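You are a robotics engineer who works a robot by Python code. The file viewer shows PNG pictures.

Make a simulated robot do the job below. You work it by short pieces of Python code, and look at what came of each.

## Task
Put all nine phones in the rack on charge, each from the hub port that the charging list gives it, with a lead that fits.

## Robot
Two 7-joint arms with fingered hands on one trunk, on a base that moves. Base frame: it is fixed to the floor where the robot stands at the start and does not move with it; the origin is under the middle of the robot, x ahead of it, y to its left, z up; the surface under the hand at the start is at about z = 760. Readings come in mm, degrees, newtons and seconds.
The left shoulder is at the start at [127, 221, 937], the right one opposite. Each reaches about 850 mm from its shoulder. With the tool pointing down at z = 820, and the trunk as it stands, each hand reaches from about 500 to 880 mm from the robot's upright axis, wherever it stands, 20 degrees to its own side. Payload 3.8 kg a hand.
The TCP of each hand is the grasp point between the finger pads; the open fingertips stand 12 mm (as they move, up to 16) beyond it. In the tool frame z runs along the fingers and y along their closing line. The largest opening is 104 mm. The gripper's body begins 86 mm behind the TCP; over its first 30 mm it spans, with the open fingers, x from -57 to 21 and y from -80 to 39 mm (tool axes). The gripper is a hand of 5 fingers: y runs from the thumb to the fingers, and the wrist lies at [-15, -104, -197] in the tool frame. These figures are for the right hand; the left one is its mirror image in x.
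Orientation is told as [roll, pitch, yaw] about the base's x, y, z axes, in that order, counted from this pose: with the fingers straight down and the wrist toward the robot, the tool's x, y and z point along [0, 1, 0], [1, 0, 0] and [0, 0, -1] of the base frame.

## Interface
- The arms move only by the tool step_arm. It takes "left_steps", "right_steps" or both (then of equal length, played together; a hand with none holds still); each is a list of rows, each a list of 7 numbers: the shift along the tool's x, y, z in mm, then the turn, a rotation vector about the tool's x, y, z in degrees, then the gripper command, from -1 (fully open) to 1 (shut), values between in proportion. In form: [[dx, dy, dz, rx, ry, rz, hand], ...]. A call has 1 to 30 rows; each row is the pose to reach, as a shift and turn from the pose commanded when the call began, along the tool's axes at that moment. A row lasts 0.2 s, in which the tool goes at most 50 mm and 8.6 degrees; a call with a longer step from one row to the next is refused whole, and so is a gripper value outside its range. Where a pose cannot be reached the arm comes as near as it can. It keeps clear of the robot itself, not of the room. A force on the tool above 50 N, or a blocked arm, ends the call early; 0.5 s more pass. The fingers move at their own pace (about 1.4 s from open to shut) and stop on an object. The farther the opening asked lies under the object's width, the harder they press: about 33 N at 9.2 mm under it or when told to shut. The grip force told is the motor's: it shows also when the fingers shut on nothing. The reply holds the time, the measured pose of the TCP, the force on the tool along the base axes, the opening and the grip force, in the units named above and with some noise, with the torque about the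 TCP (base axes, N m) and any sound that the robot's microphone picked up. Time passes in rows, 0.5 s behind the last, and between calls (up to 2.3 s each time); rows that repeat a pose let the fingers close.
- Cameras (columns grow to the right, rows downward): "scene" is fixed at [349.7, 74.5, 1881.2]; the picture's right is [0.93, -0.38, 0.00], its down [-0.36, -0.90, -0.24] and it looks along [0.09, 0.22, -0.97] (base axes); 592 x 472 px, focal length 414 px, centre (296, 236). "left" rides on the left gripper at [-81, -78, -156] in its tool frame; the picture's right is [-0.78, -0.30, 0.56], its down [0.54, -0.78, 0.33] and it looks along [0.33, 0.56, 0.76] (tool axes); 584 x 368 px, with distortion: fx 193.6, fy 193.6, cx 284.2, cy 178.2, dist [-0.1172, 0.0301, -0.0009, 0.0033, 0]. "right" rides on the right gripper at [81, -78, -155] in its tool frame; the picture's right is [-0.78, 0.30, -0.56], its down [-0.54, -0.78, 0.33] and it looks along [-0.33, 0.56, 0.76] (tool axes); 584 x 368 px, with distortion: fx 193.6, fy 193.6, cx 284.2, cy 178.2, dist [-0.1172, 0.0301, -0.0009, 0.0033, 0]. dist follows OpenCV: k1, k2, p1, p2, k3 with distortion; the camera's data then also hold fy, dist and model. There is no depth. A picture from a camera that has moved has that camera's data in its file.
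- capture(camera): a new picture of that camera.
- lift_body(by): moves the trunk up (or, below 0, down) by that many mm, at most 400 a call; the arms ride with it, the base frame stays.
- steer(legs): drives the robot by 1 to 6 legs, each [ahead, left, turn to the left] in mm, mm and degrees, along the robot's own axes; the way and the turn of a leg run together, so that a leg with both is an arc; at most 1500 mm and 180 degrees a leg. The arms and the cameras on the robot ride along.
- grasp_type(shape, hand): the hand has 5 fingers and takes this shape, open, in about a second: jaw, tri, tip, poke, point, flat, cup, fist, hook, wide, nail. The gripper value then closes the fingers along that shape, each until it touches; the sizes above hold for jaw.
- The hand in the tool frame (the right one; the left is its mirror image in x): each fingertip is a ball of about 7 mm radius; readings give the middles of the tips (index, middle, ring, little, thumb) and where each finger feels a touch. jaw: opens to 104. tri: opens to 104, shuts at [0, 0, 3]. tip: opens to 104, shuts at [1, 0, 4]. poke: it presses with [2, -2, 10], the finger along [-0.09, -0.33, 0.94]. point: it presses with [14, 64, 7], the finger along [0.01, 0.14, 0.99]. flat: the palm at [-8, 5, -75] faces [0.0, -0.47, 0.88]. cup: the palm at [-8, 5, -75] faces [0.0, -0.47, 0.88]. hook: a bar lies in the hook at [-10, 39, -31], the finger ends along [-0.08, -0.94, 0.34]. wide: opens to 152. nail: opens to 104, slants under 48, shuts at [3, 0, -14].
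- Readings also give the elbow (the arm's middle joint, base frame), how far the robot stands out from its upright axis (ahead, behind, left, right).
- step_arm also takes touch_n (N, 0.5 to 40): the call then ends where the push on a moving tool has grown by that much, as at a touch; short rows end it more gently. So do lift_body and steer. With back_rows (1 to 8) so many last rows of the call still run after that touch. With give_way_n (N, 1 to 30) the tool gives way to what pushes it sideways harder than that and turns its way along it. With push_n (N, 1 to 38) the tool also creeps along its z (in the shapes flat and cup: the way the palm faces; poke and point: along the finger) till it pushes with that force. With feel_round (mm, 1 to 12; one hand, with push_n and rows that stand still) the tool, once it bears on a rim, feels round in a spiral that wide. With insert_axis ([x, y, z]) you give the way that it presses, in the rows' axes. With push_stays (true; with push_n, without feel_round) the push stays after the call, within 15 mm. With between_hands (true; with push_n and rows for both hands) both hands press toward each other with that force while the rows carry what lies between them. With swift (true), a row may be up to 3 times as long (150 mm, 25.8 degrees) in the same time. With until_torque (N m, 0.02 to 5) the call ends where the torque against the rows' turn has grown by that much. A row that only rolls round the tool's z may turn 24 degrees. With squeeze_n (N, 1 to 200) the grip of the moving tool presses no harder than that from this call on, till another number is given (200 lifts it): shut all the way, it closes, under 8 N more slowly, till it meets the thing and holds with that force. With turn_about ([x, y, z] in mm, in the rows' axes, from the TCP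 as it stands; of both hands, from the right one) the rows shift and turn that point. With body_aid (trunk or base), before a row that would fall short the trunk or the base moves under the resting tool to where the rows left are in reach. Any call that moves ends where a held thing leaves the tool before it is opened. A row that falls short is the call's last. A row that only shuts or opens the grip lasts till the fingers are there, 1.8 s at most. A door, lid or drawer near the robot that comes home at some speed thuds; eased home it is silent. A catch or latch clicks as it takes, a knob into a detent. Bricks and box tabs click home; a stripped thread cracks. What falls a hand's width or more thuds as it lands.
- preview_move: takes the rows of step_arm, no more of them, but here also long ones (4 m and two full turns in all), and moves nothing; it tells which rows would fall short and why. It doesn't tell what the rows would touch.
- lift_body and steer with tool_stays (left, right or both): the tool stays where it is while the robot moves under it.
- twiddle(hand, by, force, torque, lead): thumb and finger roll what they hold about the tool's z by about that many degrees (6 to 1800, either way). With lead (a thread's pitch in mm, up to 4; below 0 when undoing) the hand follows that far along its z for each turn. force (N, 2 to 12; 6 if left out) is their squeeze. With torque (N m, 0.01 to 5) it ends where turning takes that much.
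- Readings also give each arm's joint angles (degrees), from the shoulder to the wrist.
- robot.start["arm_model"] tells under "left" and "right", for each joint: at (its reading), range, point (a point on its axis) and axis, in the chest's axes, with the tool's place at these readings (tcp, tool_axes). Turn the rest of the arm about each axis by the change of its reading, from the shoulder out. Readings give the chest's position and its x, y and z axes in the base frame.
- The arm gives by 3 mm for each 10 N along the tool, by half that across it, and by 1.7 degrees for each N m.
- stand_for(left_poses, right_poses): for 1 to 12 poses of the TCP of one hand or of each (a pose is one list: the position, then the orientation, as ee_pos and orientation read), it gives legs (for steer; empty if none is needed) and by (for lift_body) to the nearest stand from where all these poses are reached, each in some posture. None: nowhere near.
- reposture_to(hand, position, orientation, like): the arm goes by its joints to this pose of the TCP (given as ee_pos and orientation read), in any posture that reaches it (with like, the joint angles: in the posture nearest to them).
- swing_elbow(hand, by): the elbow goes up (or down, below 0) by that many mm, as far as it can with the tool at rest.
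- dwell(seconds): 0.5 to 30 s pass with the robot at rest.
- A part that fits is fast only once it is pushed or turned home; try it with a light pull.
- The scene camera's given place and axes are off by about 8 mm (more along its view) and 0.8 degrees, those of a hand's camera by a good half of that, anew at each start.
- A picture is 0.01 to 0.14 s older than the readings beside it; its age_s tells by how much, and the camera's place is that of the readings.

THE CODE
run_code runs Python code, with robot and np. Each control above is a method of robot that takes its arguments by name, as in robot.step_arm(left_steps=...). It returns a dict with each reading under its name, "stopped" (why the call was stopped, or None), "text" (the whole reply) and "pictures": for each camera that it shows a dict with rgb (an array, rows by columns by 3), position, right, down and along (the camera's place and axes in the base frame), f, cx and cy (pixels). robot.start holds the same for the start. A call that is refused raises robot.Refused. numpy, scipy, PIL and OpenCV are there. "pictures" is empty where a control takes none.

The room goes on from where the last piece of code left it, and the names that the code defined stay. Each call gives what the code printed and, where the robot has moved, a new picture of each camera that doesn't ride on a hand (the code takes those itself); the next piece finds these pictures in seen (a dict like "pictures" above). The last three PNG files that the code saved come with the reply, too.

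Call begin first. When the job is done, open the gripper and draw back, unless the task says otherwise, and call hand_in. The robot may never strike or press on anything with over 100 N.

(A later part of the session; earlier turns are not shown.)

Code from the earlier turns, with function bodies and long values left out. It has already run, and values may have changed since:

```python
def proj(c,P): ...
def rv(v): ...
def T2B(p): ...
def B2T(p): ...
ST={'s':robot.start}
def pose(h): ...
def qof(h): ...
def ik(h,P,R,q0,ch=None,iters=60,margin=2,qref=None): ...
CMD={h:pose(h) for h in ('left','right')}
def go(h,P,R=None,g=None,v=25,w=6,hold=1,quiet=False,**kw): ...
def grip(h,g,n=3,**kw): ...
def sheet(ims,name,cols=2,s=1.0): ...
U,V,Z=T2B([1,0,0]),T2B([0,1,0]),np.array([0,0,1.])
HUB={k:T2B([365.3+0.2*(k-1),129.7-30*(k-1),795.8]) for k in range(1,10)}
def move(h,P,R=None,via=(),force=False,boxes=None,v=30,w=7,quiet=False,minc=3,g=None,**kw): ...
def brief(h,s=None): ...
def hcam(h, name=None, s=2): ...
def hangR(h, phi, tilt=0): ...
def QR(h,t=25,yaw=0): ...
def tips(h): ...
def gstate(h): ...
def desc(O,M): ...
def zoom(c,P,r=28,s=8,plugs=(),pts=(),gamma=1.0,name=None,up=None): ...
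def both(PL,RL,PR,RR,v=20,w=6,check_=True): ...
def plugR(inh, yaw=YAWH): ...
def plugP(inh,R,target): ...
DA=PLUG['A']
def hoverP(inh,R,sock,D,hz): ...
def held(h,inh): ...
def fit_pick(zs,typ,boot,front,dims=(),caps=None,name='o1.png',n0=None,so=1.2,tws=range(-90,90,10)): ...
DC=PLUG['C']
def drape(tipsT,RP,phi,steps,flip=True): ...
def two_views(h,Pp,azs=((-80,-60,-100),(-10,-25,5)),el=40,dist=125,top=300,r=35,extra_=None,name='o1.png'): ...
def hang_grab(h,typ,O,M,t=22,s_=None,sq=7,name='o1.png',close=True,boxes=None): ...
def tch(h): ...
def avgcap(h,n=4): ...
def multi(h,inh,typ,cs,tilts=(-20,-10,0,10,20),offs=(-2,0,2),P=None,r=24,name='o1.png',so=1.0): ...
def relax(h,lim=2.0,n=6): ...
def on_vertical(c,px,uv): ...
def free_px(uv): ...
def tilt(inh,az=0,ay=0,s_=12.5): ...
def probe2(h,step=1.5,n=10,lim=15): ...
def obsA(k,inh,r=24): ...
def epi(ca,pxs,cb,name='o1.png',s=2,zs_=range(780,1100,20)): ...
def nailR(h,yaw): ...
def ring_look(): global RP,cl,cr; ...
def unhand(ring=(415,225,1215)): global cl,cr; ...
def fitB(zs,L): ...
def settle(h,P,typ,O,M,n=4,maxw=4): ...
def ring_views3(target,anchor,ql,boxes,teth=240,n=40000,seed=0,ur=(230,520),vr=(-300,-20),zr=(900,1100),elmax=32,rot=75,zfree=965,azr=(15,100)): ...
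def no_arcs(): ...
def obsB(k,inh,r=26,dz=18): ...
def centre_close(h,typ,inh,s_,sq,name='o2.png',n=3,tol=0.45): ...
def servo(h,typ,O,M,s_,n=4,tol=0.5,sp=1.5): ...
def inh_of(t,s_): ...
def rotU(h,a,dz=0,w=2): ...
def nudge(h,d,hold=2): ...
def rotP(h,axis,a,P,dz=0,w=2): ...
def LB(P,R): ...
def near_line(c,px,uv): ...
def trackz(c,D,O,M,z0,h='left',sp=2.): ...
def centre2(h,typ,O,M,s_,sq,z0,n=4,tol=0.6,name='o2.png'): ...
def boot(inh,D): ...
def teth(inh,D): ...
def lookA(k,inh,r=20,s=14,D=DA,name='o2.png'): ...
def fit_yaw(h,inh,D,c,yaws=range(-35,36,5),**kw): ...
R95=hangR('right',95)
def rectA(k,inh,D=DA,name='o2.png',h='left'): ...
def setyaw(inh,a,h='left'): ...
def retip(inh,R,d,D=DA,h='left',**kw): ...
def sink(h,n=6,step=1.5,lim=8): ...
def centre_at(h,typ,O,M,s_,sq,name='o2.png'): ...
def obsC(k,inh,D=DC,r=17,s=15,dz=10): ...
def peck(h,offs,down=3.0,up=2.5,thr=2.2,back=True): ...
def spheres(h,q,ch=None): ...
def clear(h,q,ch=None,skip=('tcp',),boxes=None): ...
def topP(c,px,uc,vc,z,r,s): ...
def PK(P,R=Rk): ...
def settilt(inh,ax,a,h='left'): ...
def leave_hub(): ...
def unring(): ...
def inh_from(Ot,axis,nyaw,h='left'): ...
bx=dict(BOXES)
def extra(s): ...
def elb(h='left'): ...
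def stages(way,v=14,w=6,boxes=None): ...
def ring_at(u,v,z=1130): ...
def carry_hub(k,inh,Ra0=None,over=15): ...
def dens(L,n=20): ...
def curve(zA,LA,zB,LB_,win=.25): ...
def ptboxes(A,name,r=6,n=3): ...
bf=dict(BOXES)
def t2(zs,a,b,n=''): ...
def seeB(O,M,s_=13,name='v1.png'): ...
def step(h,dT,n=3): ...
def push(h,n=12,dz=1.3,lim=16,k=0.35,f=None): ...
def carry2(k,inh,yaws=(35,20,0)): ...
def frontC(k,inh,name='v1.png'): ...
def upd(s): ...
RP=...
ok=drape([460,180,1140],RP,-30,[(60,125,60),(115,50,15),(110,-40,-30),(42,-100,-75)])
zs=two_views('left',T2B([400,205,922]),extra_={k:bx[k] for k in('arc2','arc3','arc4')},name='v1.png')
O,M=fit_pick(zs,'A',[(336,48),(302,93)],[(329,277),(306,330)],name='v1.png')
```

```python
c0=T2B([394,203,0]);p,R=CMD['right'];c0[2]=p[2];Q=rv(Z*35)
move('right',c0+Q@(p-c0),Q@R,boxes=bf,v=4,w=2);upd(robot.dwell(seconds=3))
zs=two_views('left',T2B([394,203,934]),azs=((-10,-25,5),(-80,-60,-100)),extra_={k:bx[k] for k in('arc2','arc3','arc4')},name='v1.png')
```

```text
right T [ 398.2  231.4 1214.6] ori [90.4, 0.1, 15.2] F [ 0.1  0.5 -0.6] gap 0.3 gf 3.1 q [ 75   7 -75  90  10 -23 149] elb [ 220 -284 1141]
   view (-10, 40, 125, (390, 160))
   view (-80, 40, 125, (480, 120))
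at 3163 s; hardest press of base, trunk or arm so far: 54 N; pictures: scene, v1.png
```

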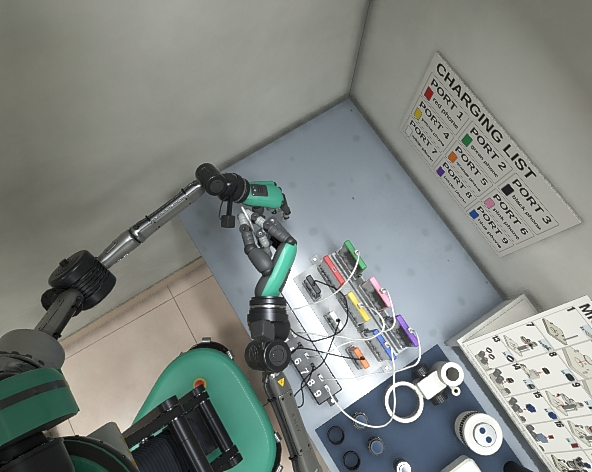

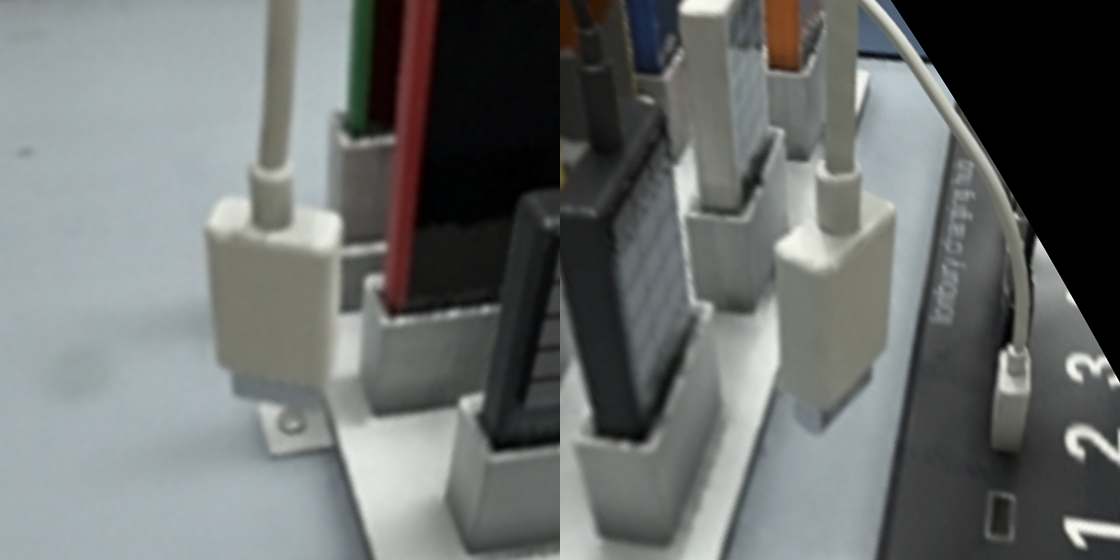

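```python
O,M=fit_pick(zs,'A',[(271,170),(279,173)],[(276,362),(275,372)],name='v1.png');z0=O[2]
inh=hang_grab('left','A',O,M,t=18,s_=15,close=False,name='v2.png');brief('left')
O,M=held('left',inh)
c=avgcap('left',3);O,M=trackz(c,DA,O,M,z0);p,R=pose('left');B=np.array([-0.7,-0.3,3.2])
print((M.T@(O-M[:,0]*14.5-(p+R@B))).round(1));desc(O,M)
sheet([zoom(c,O-M[:,0]*14,22,12,[(DA,O,M)],[p+R@B],up=R[:,1],gamma=.8),zoom(c,O-M[:,0]*14,22,12,up=R[:,1],gamma=1.2)],'v3.png')
```

```text
length 32.1 model 31.7
  q [4.71, 4.71, 4.7, 4.69]
  track inl 0.65 offs [0.8 0.2] moved 0.0 [-0.1  0.  -0. ] {}
  plug O [394.6 203.9 920.3] axis [ 0.029 -0.029 -0.999] normal yaw -22.2
  track inl 0.73 offs [0.] moved 1.6 [ 0.9 -0.  -0.3] {}
  inh [ 5.1 -0.2 19. ] ball along axis 16.5 across 0.1
left T [393.2 204.5 940.3] ori [-19.1, -2.4, -11.8] F [-0.2 -0.3  0.1] gap 29.1 gf 0.0 q [ 15  48  -5 105  72 -70  -2] elb [   3  378 1036]
[2.7 1.5 2.1]
  plug O [395.2 202.8 920.3] axis [ 0.012 -0.043 -0.999] normal yaw -23.6
at 3167 s; hardest press of base, trunk or arm so far: 54 N; pictures: scene, v1.png, v2.png, v3.png
```

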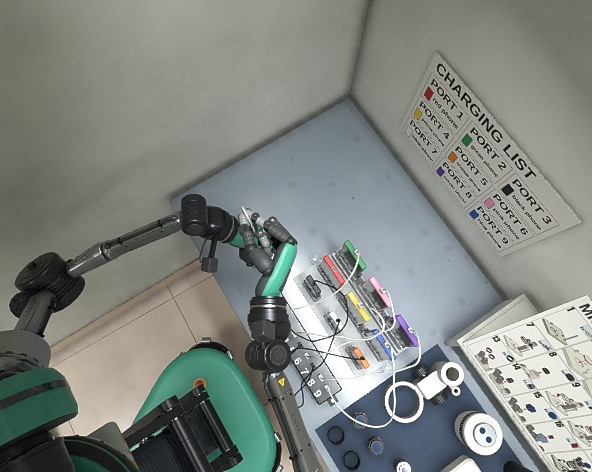

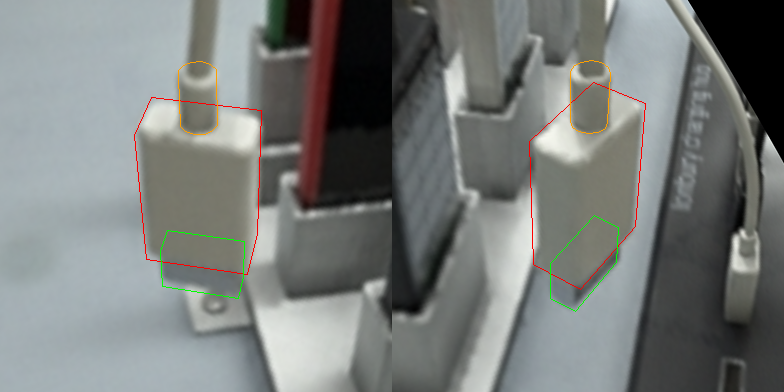

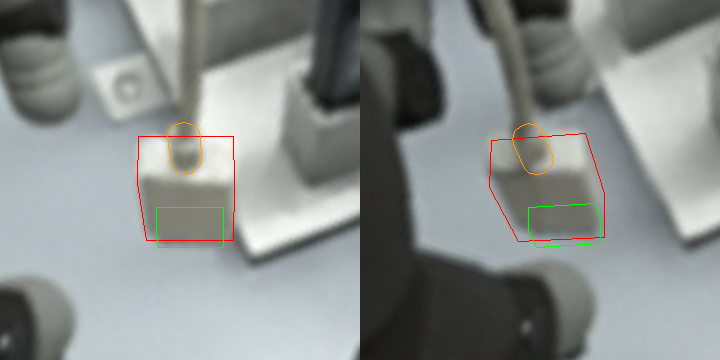

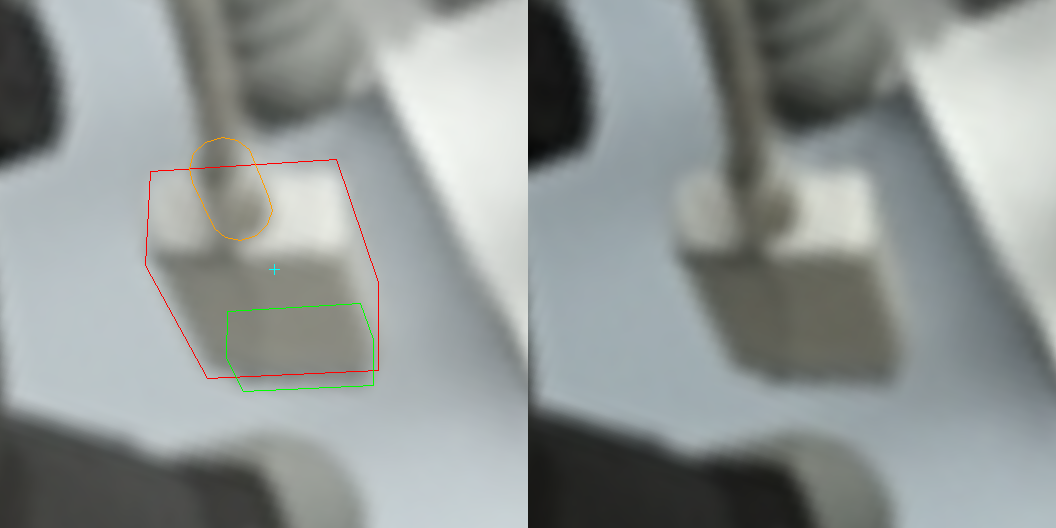

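```python
M=rv(Z*-3)@M
inh=centre_at('left','A',O-M[:,1]*0.3,M,15.5,12,name='v2.png')
def carry3(k,inh,yaws=(-15,0,0),phi=95):
    RA=plugR(inh);v=B2T(HUB[k])[1];Rr=hangR('right',phi)
    seq=[([385,200,915],plugR(inh,yaws[0]),[390,160,1190],Rr),([375,v+60,905],plugR(inh,yaws[1]),[378,v+5,1178],Rr),([365,v+35,880],plugR(inh,yaws[2]),[368,v-25,1148],Rr),([365,v+10,850],RA,[362,v-60,1112],Rr),([365,v,822],RA,[362,v-70,1082],Rr)]
    for P,R,Pr,Rr in seq:
        q,e=ik('right',T2B(Pr),Rr,qof('right'));cl=clear('right',q,boxes=bf);print('  right clear',cl)
        if cl[0]<3: return False
        if both(plugP(inh,R,T2B(P)),R,T2B(Pr),Rr,v=10) is None: return False
        t=tips('left');print('   tether',teth(inh,DA),'skew',round(t[1,0]-t[0,0],1))
    return True
ok=carry3(1,inh);print(ok)
if ok: c=rectA(1,inh,name='v1.png')
```

```text
off [1.7 1.4 2. ]
   left t 3172.1 gap 6.2 gf 12.2 tips [[-1.1, 7.8, 3.7], [0.0, -10.1, 2.0]] left_touch: [[-1.4, 4.1, 3.4], -, -, -, [-0.4, -3.7, 3.3]]
  along 13.5 across -1.3
  right clear (60, 'h2-arc2')
left T [385.2 203.1 933.2] ori [-17.0, -0.7, -0.3] F [0.7 0.2 0. ] gap 6.2 gf 12.0 q [ 10  48  -4 112  60 -67  14] elb [ -16  378 1032]
right T [ 390.5  160.5 1189.2] ori [90.3, 0.0, 15.3] F [ 0.1 -0.8  0.2] gap 0.3 gf 3.4 q [ 69  20 -73 102  10 -22 147] elb [ 196 -351 1117]
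  hands apart 260 max 276
   tether 244 skew 1.1
  right clear (52, 'h2-arc2')
left T [374.9 191.9 922.5] ori [-17.2, -0.7, 14.5] F [0.1 0.1 0.2] gap 6.2 gf 12.0 q [  4  45  -4 121  43 -68  35] elb [ -35  368 1021]
right T [ 375.9  133.4 1178.5] ori [90.4, -0.1, 15.2] F [ 0.3  1.  -0.4] gap 0.3 gf 3.1 q [ 66  26 -72 108   9 -22 147] elb [ 183 -382 1104]
  hands apart 263 max 263
   tether 247 skew 1.1
  right clear (30, 'h2-arc2')
left T [365.5 166.2 897.7] ori [-17.1, -0.7, 14.4] F [ 0.8 -0.2  0.5] gap 6.0 gf 11.3 q [  2  43  -7 122  37 -66  37] elb [ -40  360 1010]
right T [ 366.2  103.4 1149.3] ori [90.4, 0.1, 15.3] F [ 0.8  0.3 -0.1] gap 0.3 gf 3.2 q [ 59  31 -70 112   6 -19 146] elb [ 161 -405 1085]
  hands apart 259 max 262
   tether 244 skew 1.1
  right clear (16, 'h2-arc2')
left T [365.  142.6 866.8] ori [-17.1, -0.7, 14.9] F [ 0.3  0.2 -0.4] gap 5.3 gf 12.3 q [  2  39 -12 120  30 -64  39] elb [-40 342 994]
right T [ 362.7   68.6 1111.5] ori [90.0, -0.4, 15.8] F [ 0.2  0.1 -1. ] gap 0.3 gf 2.4 q [ 52  37 -68 114   3 -12 144] elb [ 132 -433 1072]
  hands apart 256 max 260
   tether 240 skew 0.0
  right clear (15, 'h2-arc2')
left T [363.3 131.8 839.1] ori [-17.1, -0.7, 14.9] F [ 0.7 -0.7  0.2] gap 5.8 gf 11.3 q [  1  36 -15 117  27 -60  39] elb [-47 333 987]
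right T [ 362.3   58.5 1080.5] ori [90.0, -0.3, 15.8] F [-0.2 -1.1 -0.1] gap 0.3 gf 2.9 q [ 47  37 -66 112   1  -8 142] elb [ 114 -435 1054]
  hands apart 252 max 256
   tether 237 skew 1.6
True
at 3181 s; hardest press of base, trunk or arm so far: 54 N; pictures: scene, v2.png, v1.png
```

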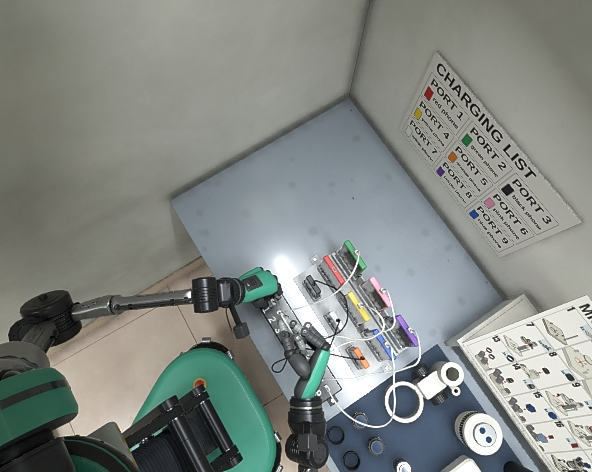

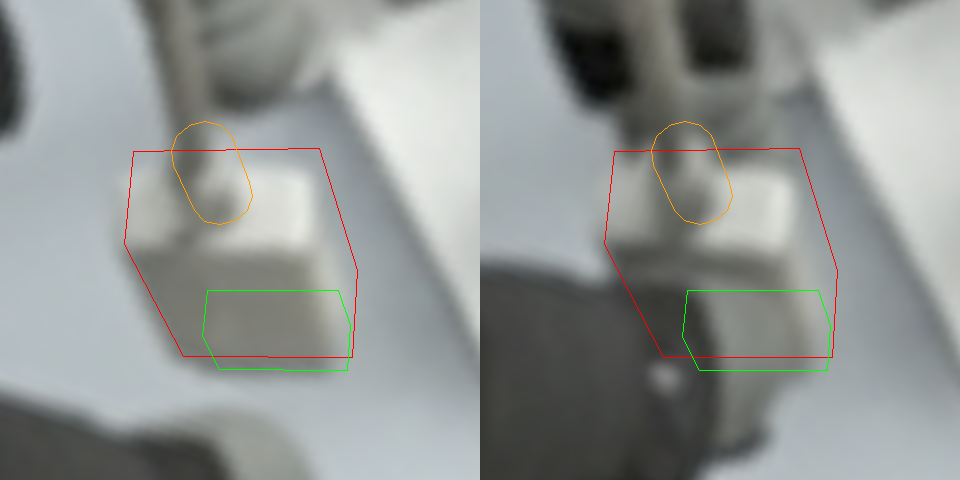

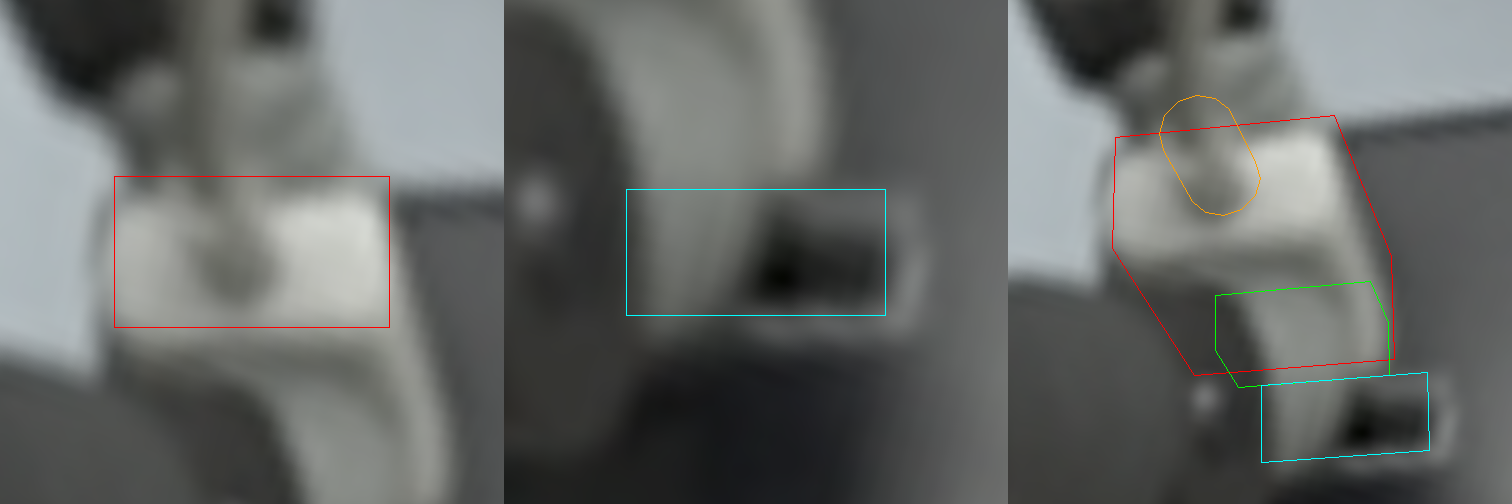

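```python
grip('left',1.0,2,squeeze_n=15)
p,R=pose('left');inh=(inh[0]+R.T@T2B([-0.6,0.6,0]),inh[1]);RA=plugR(inh);S=HUB[1]+T2B([-0.6,-1.8,0])
go('left',hoverP(inh,RA,S,DA,7),RA,v=2,w=2);upd(robot.dwell(seconds=1.0))
c=avgcap('left',4);c2=avgcap('right',4)
inh3=multi('left',inh,'A',[c,c2],tilts=(-4,0,4),offs=(-1,0,1),name='v2.png')
c=rectA(1,inh,name='v1.png');O,M=held('left',inh);print(B2T(O).round(1),B2T(O+M[:,0]*DA['sl']).round(1),B2T(HUB[1]).round(1));gstate('left')
```

```text
left T [365.2 130.  826.6] ori [-17.1, -0.7, 14.9] F [ 0.1 -0.2 -0.1] gap 5.0 gf 15.0 q [  1  36 -16 115  26 -59  39] elb [-48 329 984]
  q 5.2 0 0 O [364.2 128.  808.7] axis [-0.047 -0.017 -0.999] nyaw -3.4
  q 5.2 0 -1 O [364.1 128.  808.8] axis [-0.049 -0.016 -0.999] nyaw -3.9
  q 5.19 4 -1 O [364.2 128.  809. ] axis [-0.042 -0.012 -0.999] nyaw -3.5
  q 5.19 0 1 O [364.2 128.  808.8] axis [-0.048 -0.016 -0.999] nyaw -3.3
  q 5.19 -4 -1 O [364.1 128.  808.7] axis [-0.05  -0.015 -0.999] nyaw -3.5
[364.8 127.7 810.4] [364.8 127.7 802.4] [365.3 129.7 795.8]
   left t 3186.4 gap 5.2 gf 15.1 tips [[-1.1, 7.8, 3.7], [-0.3, -9.0, 2.4]] left_touch: [[-1.4, 3.4, 2.7], -, -, -, [0.1, -3.7, 3.1]]
at 3190 s; hardest press of base, trunk or arm so far: 54 N; pictures: scene, v2.png, v1.png
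```

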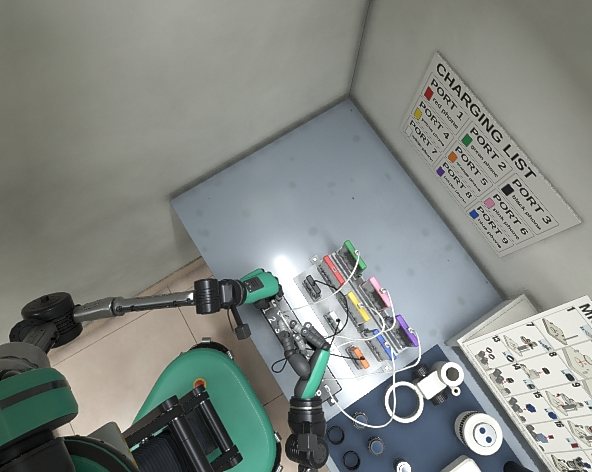

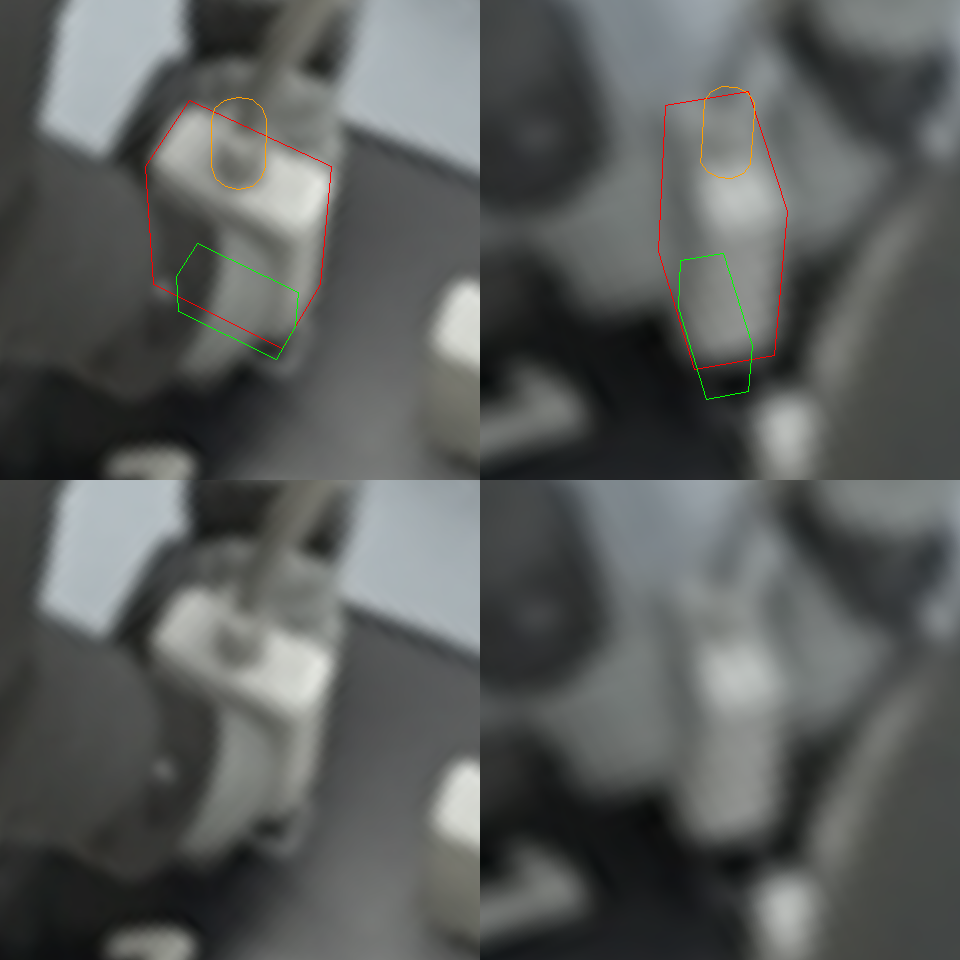

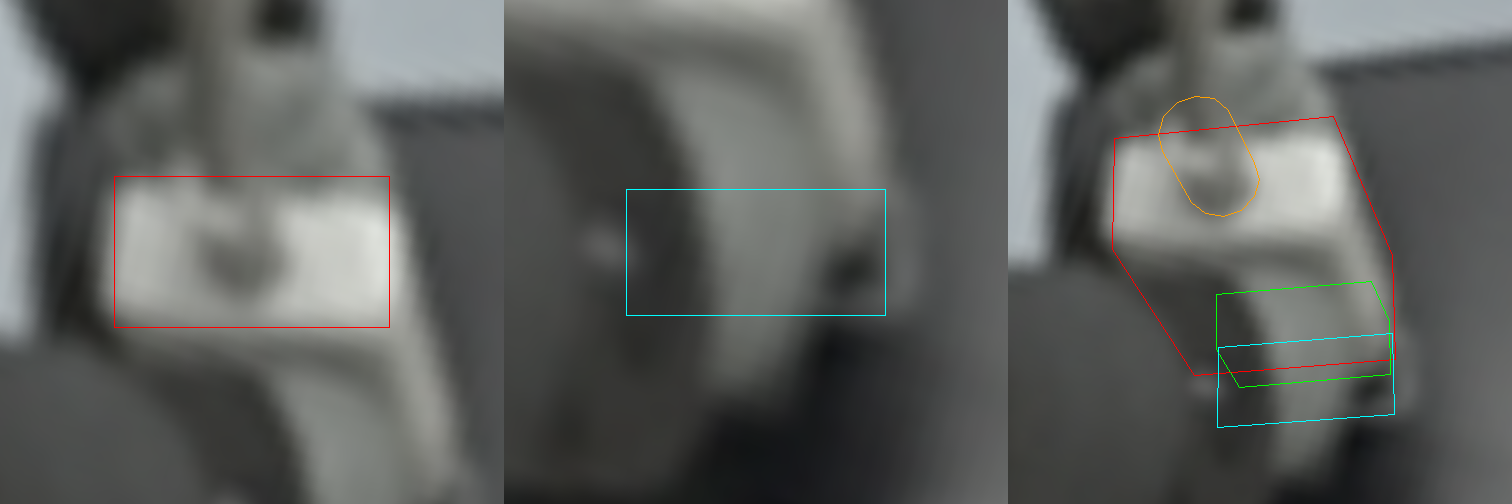

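```python
inh=inh3;RA=plugR(inh);S=T2B([365.0,127.7,795.8])
go('left',hoverP(inh,RA,S,DA,2.5),RA,v=2,w=2,quiet=True)
s=go('left',CMD['left'][0]-Z*10,v=0.8,touch_n=3);O,M=held('left',inh);print('tip',B2T(O+M[:,0]*DA['sl']).round(1))
for k in range(2): step('left',[0,0,-1.3])
c=rectA(1,inh,name='v1.png');O,M=held('left',inh);print('tip',B2T(O+M[:,0]*DA['sl']).round(1))
```

```text
>> stopped in row 10 (left hand): touch
left T [365.9 129.6 820.2] ori [-16.1, -3.5, 18.7] F [ 0.  -0.4  2.4] gap 4.9 gf 14.4 q [ -2  33 -16 116  17 -57  43] elb [-60 316 976]
tip [365.8 127.9 794.1]
   [ 0.   0.  -1.3] ball [365.3 128.2 816.1] F [-0.2  0.4  2.7] tips [-1.1  7.8  3.7] [ 0.  -9.1  2.2]
   [ 0.   0.  -1.3] ball [365.5 128.1 815.6] F [ 0.2 -0.2  4.5] tips [-1.1  7.8  3.7] [ 0.  -9.1  2.2]
tip [365.  127.4 792.7]
at 3197 s; hardest press of base, trunk or arm so far: 54 N; pictures: scene, v1.png
```

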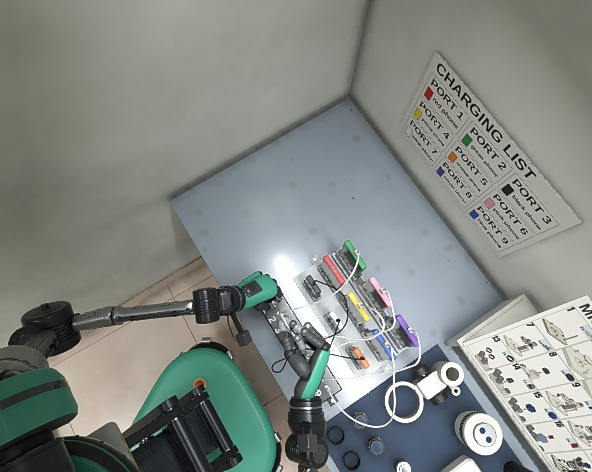

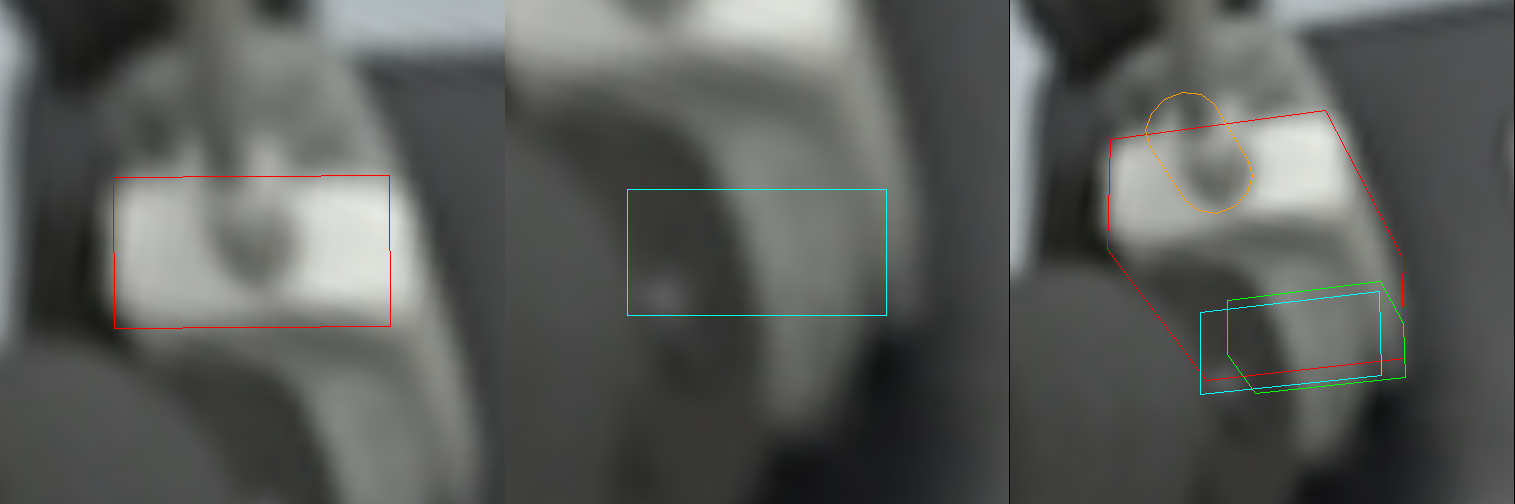

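```python
grip('left',1.0,1,squeeze_n=16)
r=push('left',11,1.3,14.5,k=0);print(r);gstate('left')
c=rectA(1,inh,name='v1.png');O,M=held('left',inh);print('tip',B2T(O+M[:,0]*DA['sl']).round(1))
```

```text
[ 0.   0.  -1.3] ball [365.6 127.8 815.3] F [-0.3 -0.1  5.5] tips [-2.   7.7  3.7] [-1.  -9.1  1.6]
   [-0.  -0.  -1.3] ball [366.3 127.9 815.4] F [-0.2 -0.4  6.6] tips [-2.   7.7  3.7] [-1.  -9.1  1.6]
   [-0.  -0.  -1.3] ball [366.6 127.7 814.9] F [-0.6 -0.3  7.5] tips [-2.   7.7  3.7] [-1.  -9.1  1.6]
   [-0.  -0.  -1.3] ball [364.6 127.9 813.3] F [ 0.6 -0.1  8.8] tips [-2.   7.7  3.7] [-1.  -9.1  1.6]
   [ 0.  -0.  -1.3] ball [364.6 127.9 812.9] F [-0.2 -0.6 10.4] tips [-2.   7.7  3.7] [-1.  -9.1  1.6]
   [-0.  -0.  -1.3] ball [365.9 127.8 811. ] F [-1.  -0.2 10.6] tips [-1.6  6.2  3.4] [-1.  -9.1  1.6]
  [ heard: snap ]
  >> heard: snap
   [-0.  -0.  -1.3] ball [365.3 129.5 809.9] F [-1.2 -0.3  9.5] tips [-1.1  7.5  2.8] [-1.  -9.1  1.6]
True
   left t 3202.4 gap 5.6 gf 16.0 tips [[-1.1, 7.5, 2.8], [-1.0, -9.1, 1.6]] left_touch: [[-1.5, 3.3, 3.0], -, -, -, [-0.4, -4.5, 3.1]]
tip [365.  128.6 787. ]
at 3202 s; hardest press of base, trunk or arm so far: 54 N; pictures: scene, v1.png
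```

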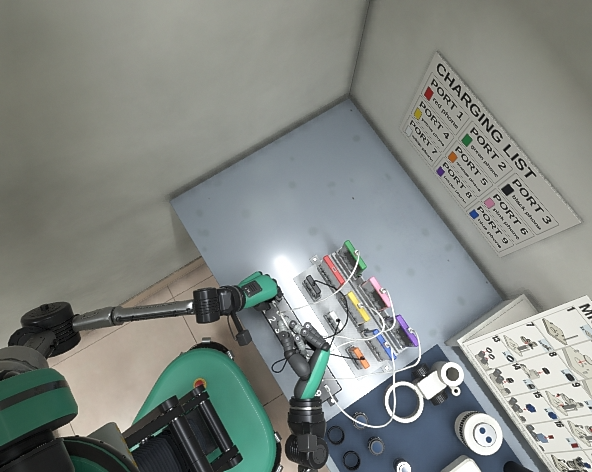

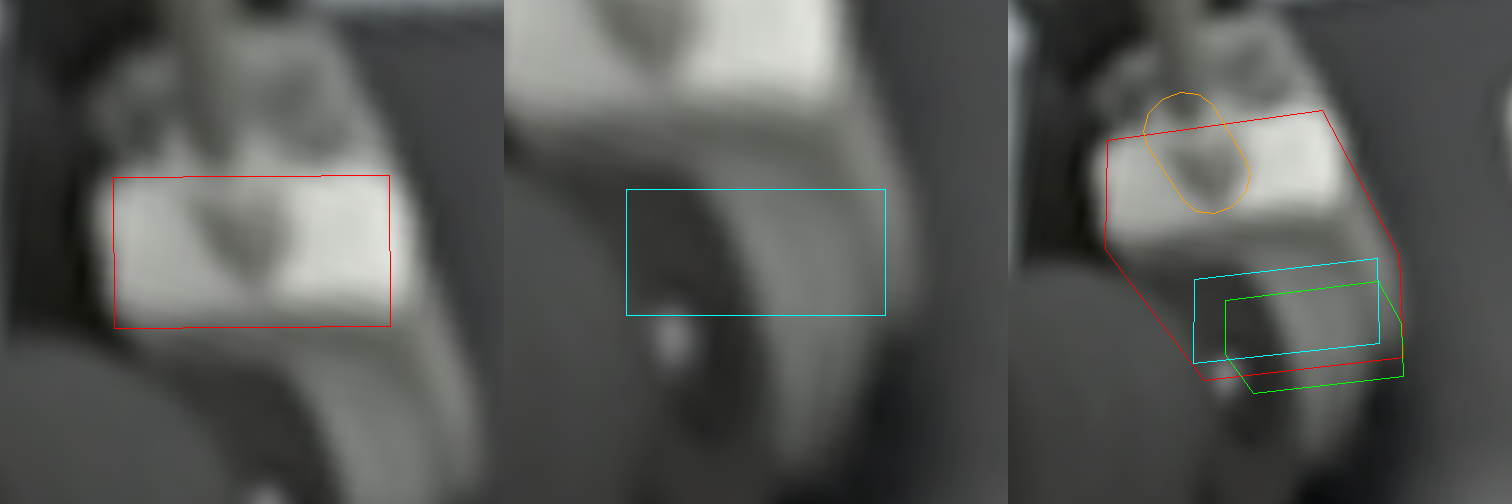

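```python
leave_hub()
move('left',T2B([372,320,1000]),QR('left',25,-15),boxes=bf)
move('right',T2B([358,175,1080]),R95,via=[(T2B([360,115,1084]),R95)],boxes=bf,v=7,w=3)
upd(robot.dwell(seconds=2.5));c=hcam('left','v1.png');c2=hcam('right')
P0=T2B([372,197,968]);sheet([zoom(c,P0,50,5),zoom(c2,P0,50,5)],'v2.png');print(proj(c,P0)[0]*2)
```

```text
relaxed F [ 0.  -0.8  1.8]
left T [354.4 229.1 918.1] ori [-16.1, -3.4, 18.7] F [-0.  -0.1 -0.2] gap 18.7 gf 0.0 q [ -9  48   6 125  41 -63  36] elb [ -76  381 1033]
left T [372.7 318.6 999.6] ori [-25.1, 0.0, -4.7] F [0.  0.6 1.2] gap 18.7 gf 0.0 q [  9  60  10  97  91 -74  -5] elb [ -21  417 1092]
right T [ 356.5  174.  1079.1] ori [90.0, -0.3, 15.7] F [-0.9 -0.8  0.1] gap 0.3 gf 2.8 q [ 47  16 -68 100  -4 -16 139] elb [ 146 -331 1019]
[740.8656691  330.08003878]
at 3221 s; hardest press of base, trunk or arm so far: 54 N; pictures: scene, v1.png, v2.png
```

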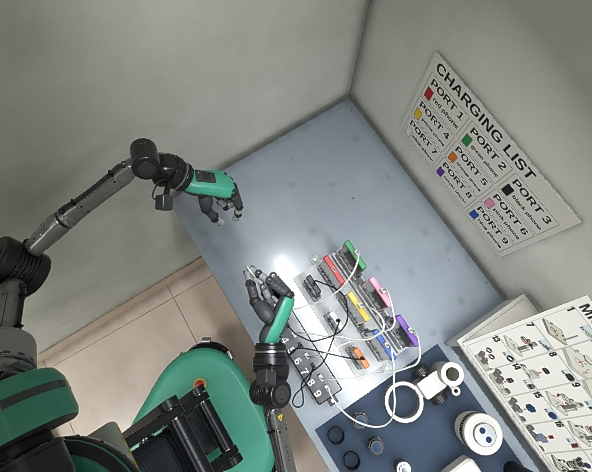

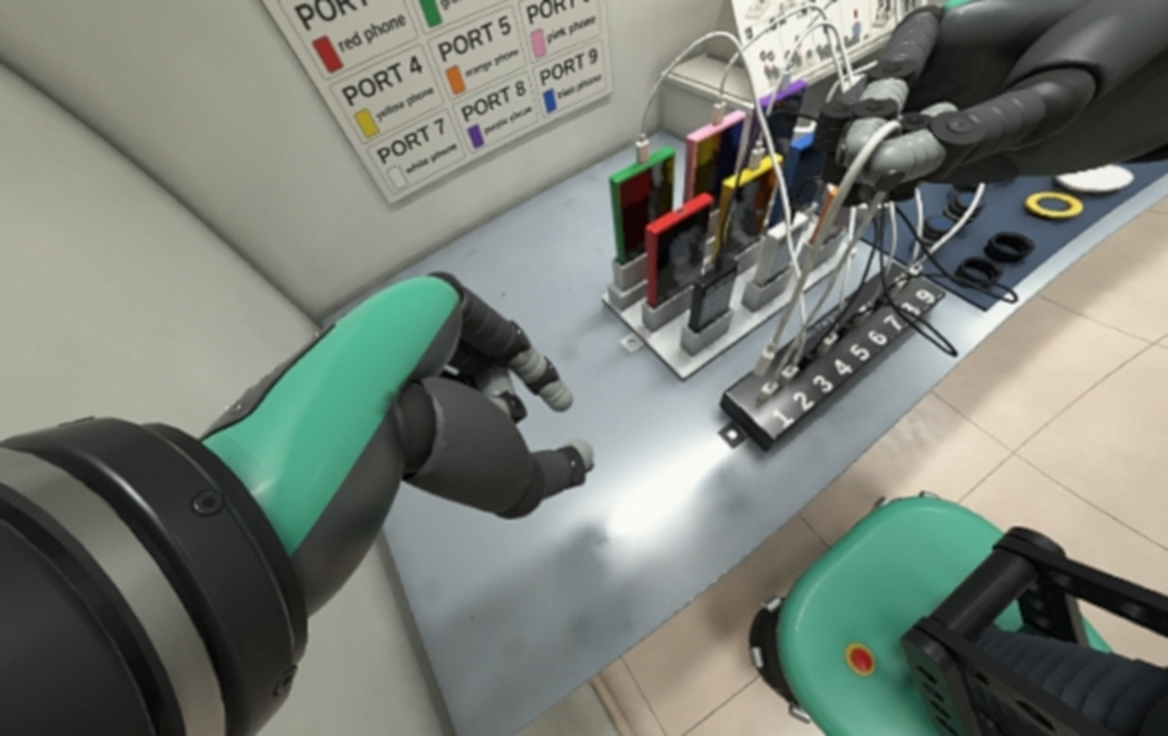

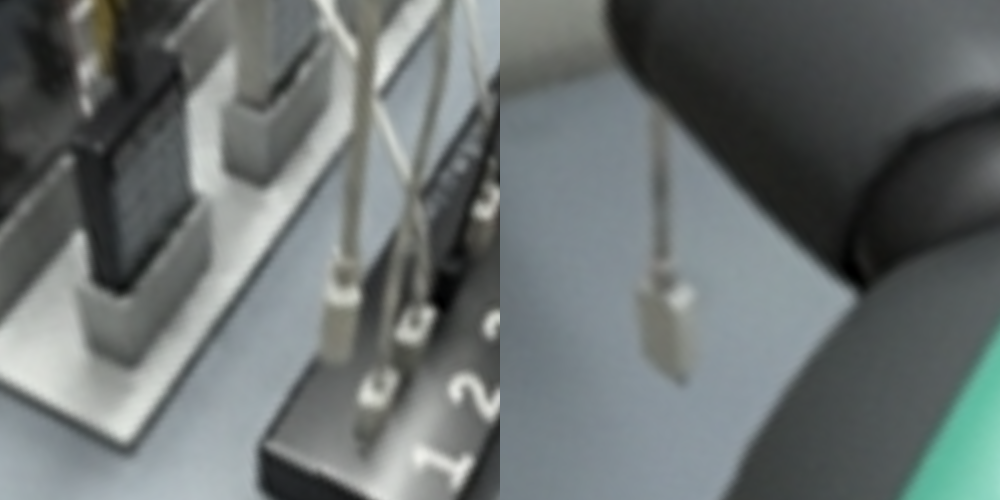

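```python
z_=[zoom(c,P0,50,5),zoom(c2,P0,50,5)];Pp=t2(z_,(340,320),(668,325),'C')
zs=two_views('left',Pp,azs=((-70,-60,-80),(-10,-25,5)),el=35,top=130,r=32,extra_={'teth':([350,125,830],[380,175,1060]),'arc3':bx['arc3'],'arc2':bx['arc2']},name='v1.png')
```

```text
C [352.5 195.2 956.1] [0.6, 0.5]
   view (-70, 35, 125, (480, 120))
   view (-10, 35, 125, (390, 160))
at 3224 s; hardest press of base, trunk or arm so far: 54 N; pictures: scene, v1.png
```

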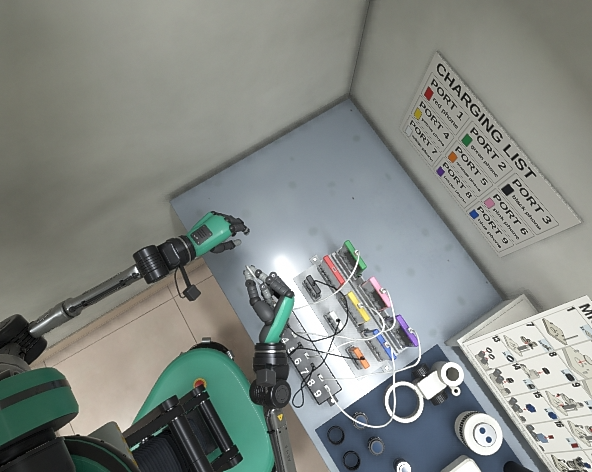

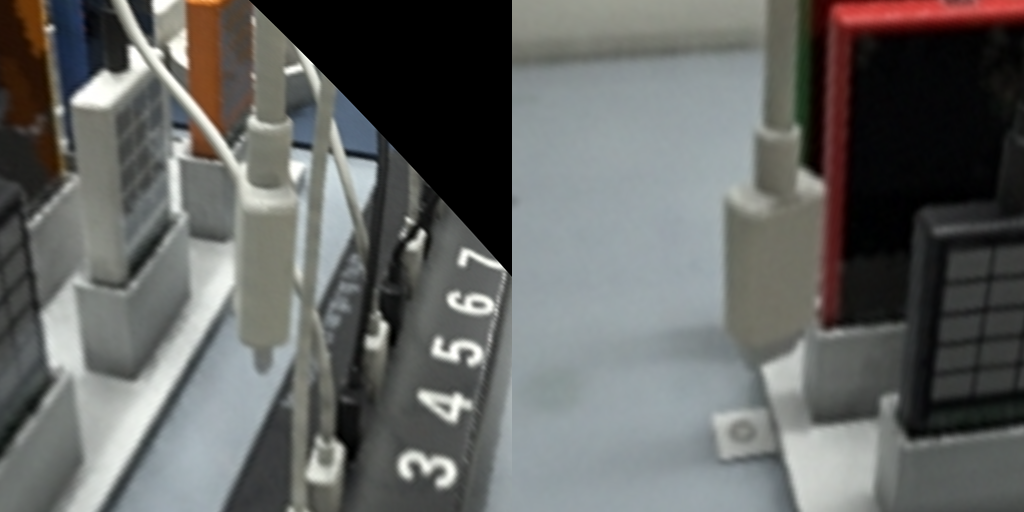

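```python
O,M=fit_pick(zs,'C',[(270,121),(266,131)],[(265,322),(262,330)],name='v1.png');z0=O[2]
inh=hang_grab('left','C',O,M,t=18,s_=12.5,close=False,name='v2.png');brief('left')
O,M=held('left',inh)
c=avgcap('left',3);O,M=trackz(c,DC,O,M,z0);p,R=pose('left');B=np.array([-0.7,-0.3,3.2])
print((M.T@(O-M[:,0]*12.5-(p+R@B))).round(1));desc(O,M)
sheet([zoom(c,O-M[:,0]*12,20,13,[(DC,O,M)],[p+R@B],up=R[:,1],gamma=.8),zoom(c,O-M[:,0]*12,20,13,up=R[:,1],gamma=1.2)],'v3.png')
```

```text
length 29.1 model 28.5
  q [5.02, 4.98, 4.98, 4.69]
  track inl 0.58 offs [0.4 0.5] moved 0.1 [-0.1  0.   0.1] {}
  plug O [351.1 195.3 946.3] axis [ 0.025  0.003 -1.   ] normal yaw 13.8
  track inl 0.82 offs [0.] moved 2.2 [-0.5 -0.5  0.9] {}
  inh [ 4.  -0.7 15.5] ball along axis 12.8 across -0.1
left T [351.9 196.5 964.3] ori [-17.9, -1.3, 24.4] F [-0.9  0.3 -0.9] gap 29.6 gf 0.0 q [  0  44   3 131  36 -77  46] elb [ -48  366 1011]
[2.7 0.7 1.5]
  plug O [353.6 196.  946.3] axis [ 0.02   0.008 -1.   ] normal yaw 15.2
at 3229 s; hardest press of base, trunk or arm so far: 54 N; pictures: scene, v1.png, v2.png, v3.png
```

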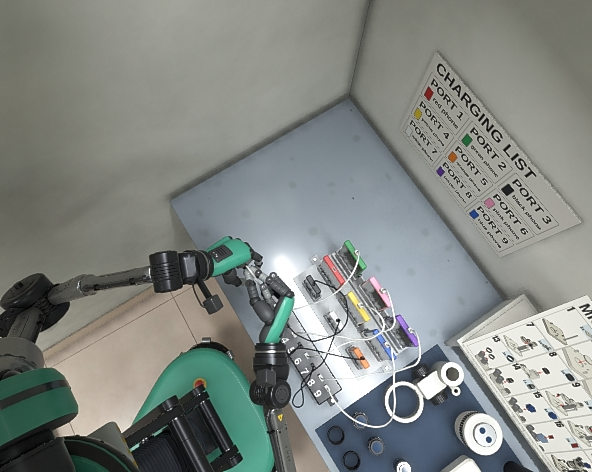

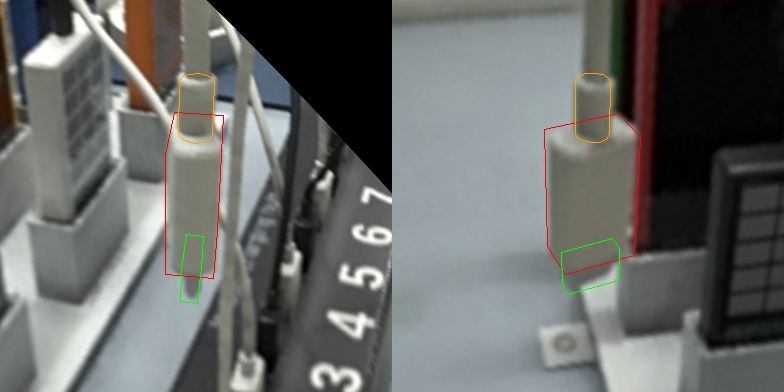

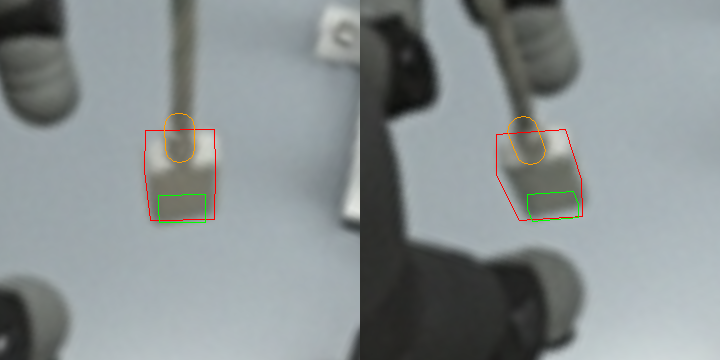

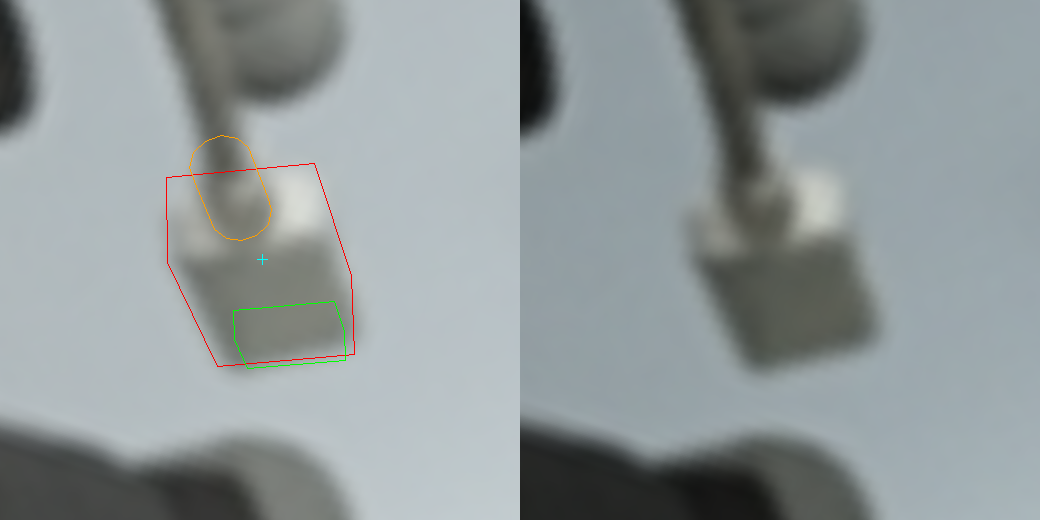

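```python
inh=centre_at('left','C',O-M[:,1]*0.2,M,12.5,12,name='v1.png')
grip('left',1.0,2,squeeze_n=16);gstate('left')
t_=tch('left')
if t_ is not None and ST['s']['left_finger_gap']>1.5:
    go('right',CMD['right'][0]-Z*20-V*12,v=6,quiet=True);grip('right',0.0,3)
    p,R=CMD['right'];go('right',p-R[:,2]*45,v=8,touch_n=4)
    c=hcam('left','v2.png');gstate('left')
```

```text
off [2.7 0.5 1.5]
   left t 3233.9 gap 4.1 gf 12.0 tips [[-2.9, 6.8, 4.1], [-0.8, -7.9, 2.1]] left_touch: [[-2.1, 2.9, 3.9], -, -, -, [-0.5, -2.4, 3.8]]
  along 13.2 across -0.3
   left t 3234.6 gap 3.1 gf 15.9 tips [[-1.5, 6.5, 4.3], [-1.8, -10.0, 1.6]] left_touch: [[-2.5, 3.1, 4.3], -, -, -, [-2.0, -4.5, 2.2]]
right T [ 361.4  118.4 1059.3] ori [90.0, -0.4, 15.8] F [-0.6  0.6 -0.2] gap 51.5 gf 0.1 q [ 44  26 -66 104  -2 -10 138] elb [ 124 -381 1025]
   left t 3239.6 gap 3.7 gf 15.6 tips [[-1.6, 6.6, 3.6], [-1.2, -9.1, 1.9]] left_touch: [[-1.3, 3.3, 3.5], -, -, -, [-1.1, -4.3, 2.8]]
at 3240 s; hardest press of base, trunk or arm so far: 54 N; pictures: scene, v1.png, v2.png
```

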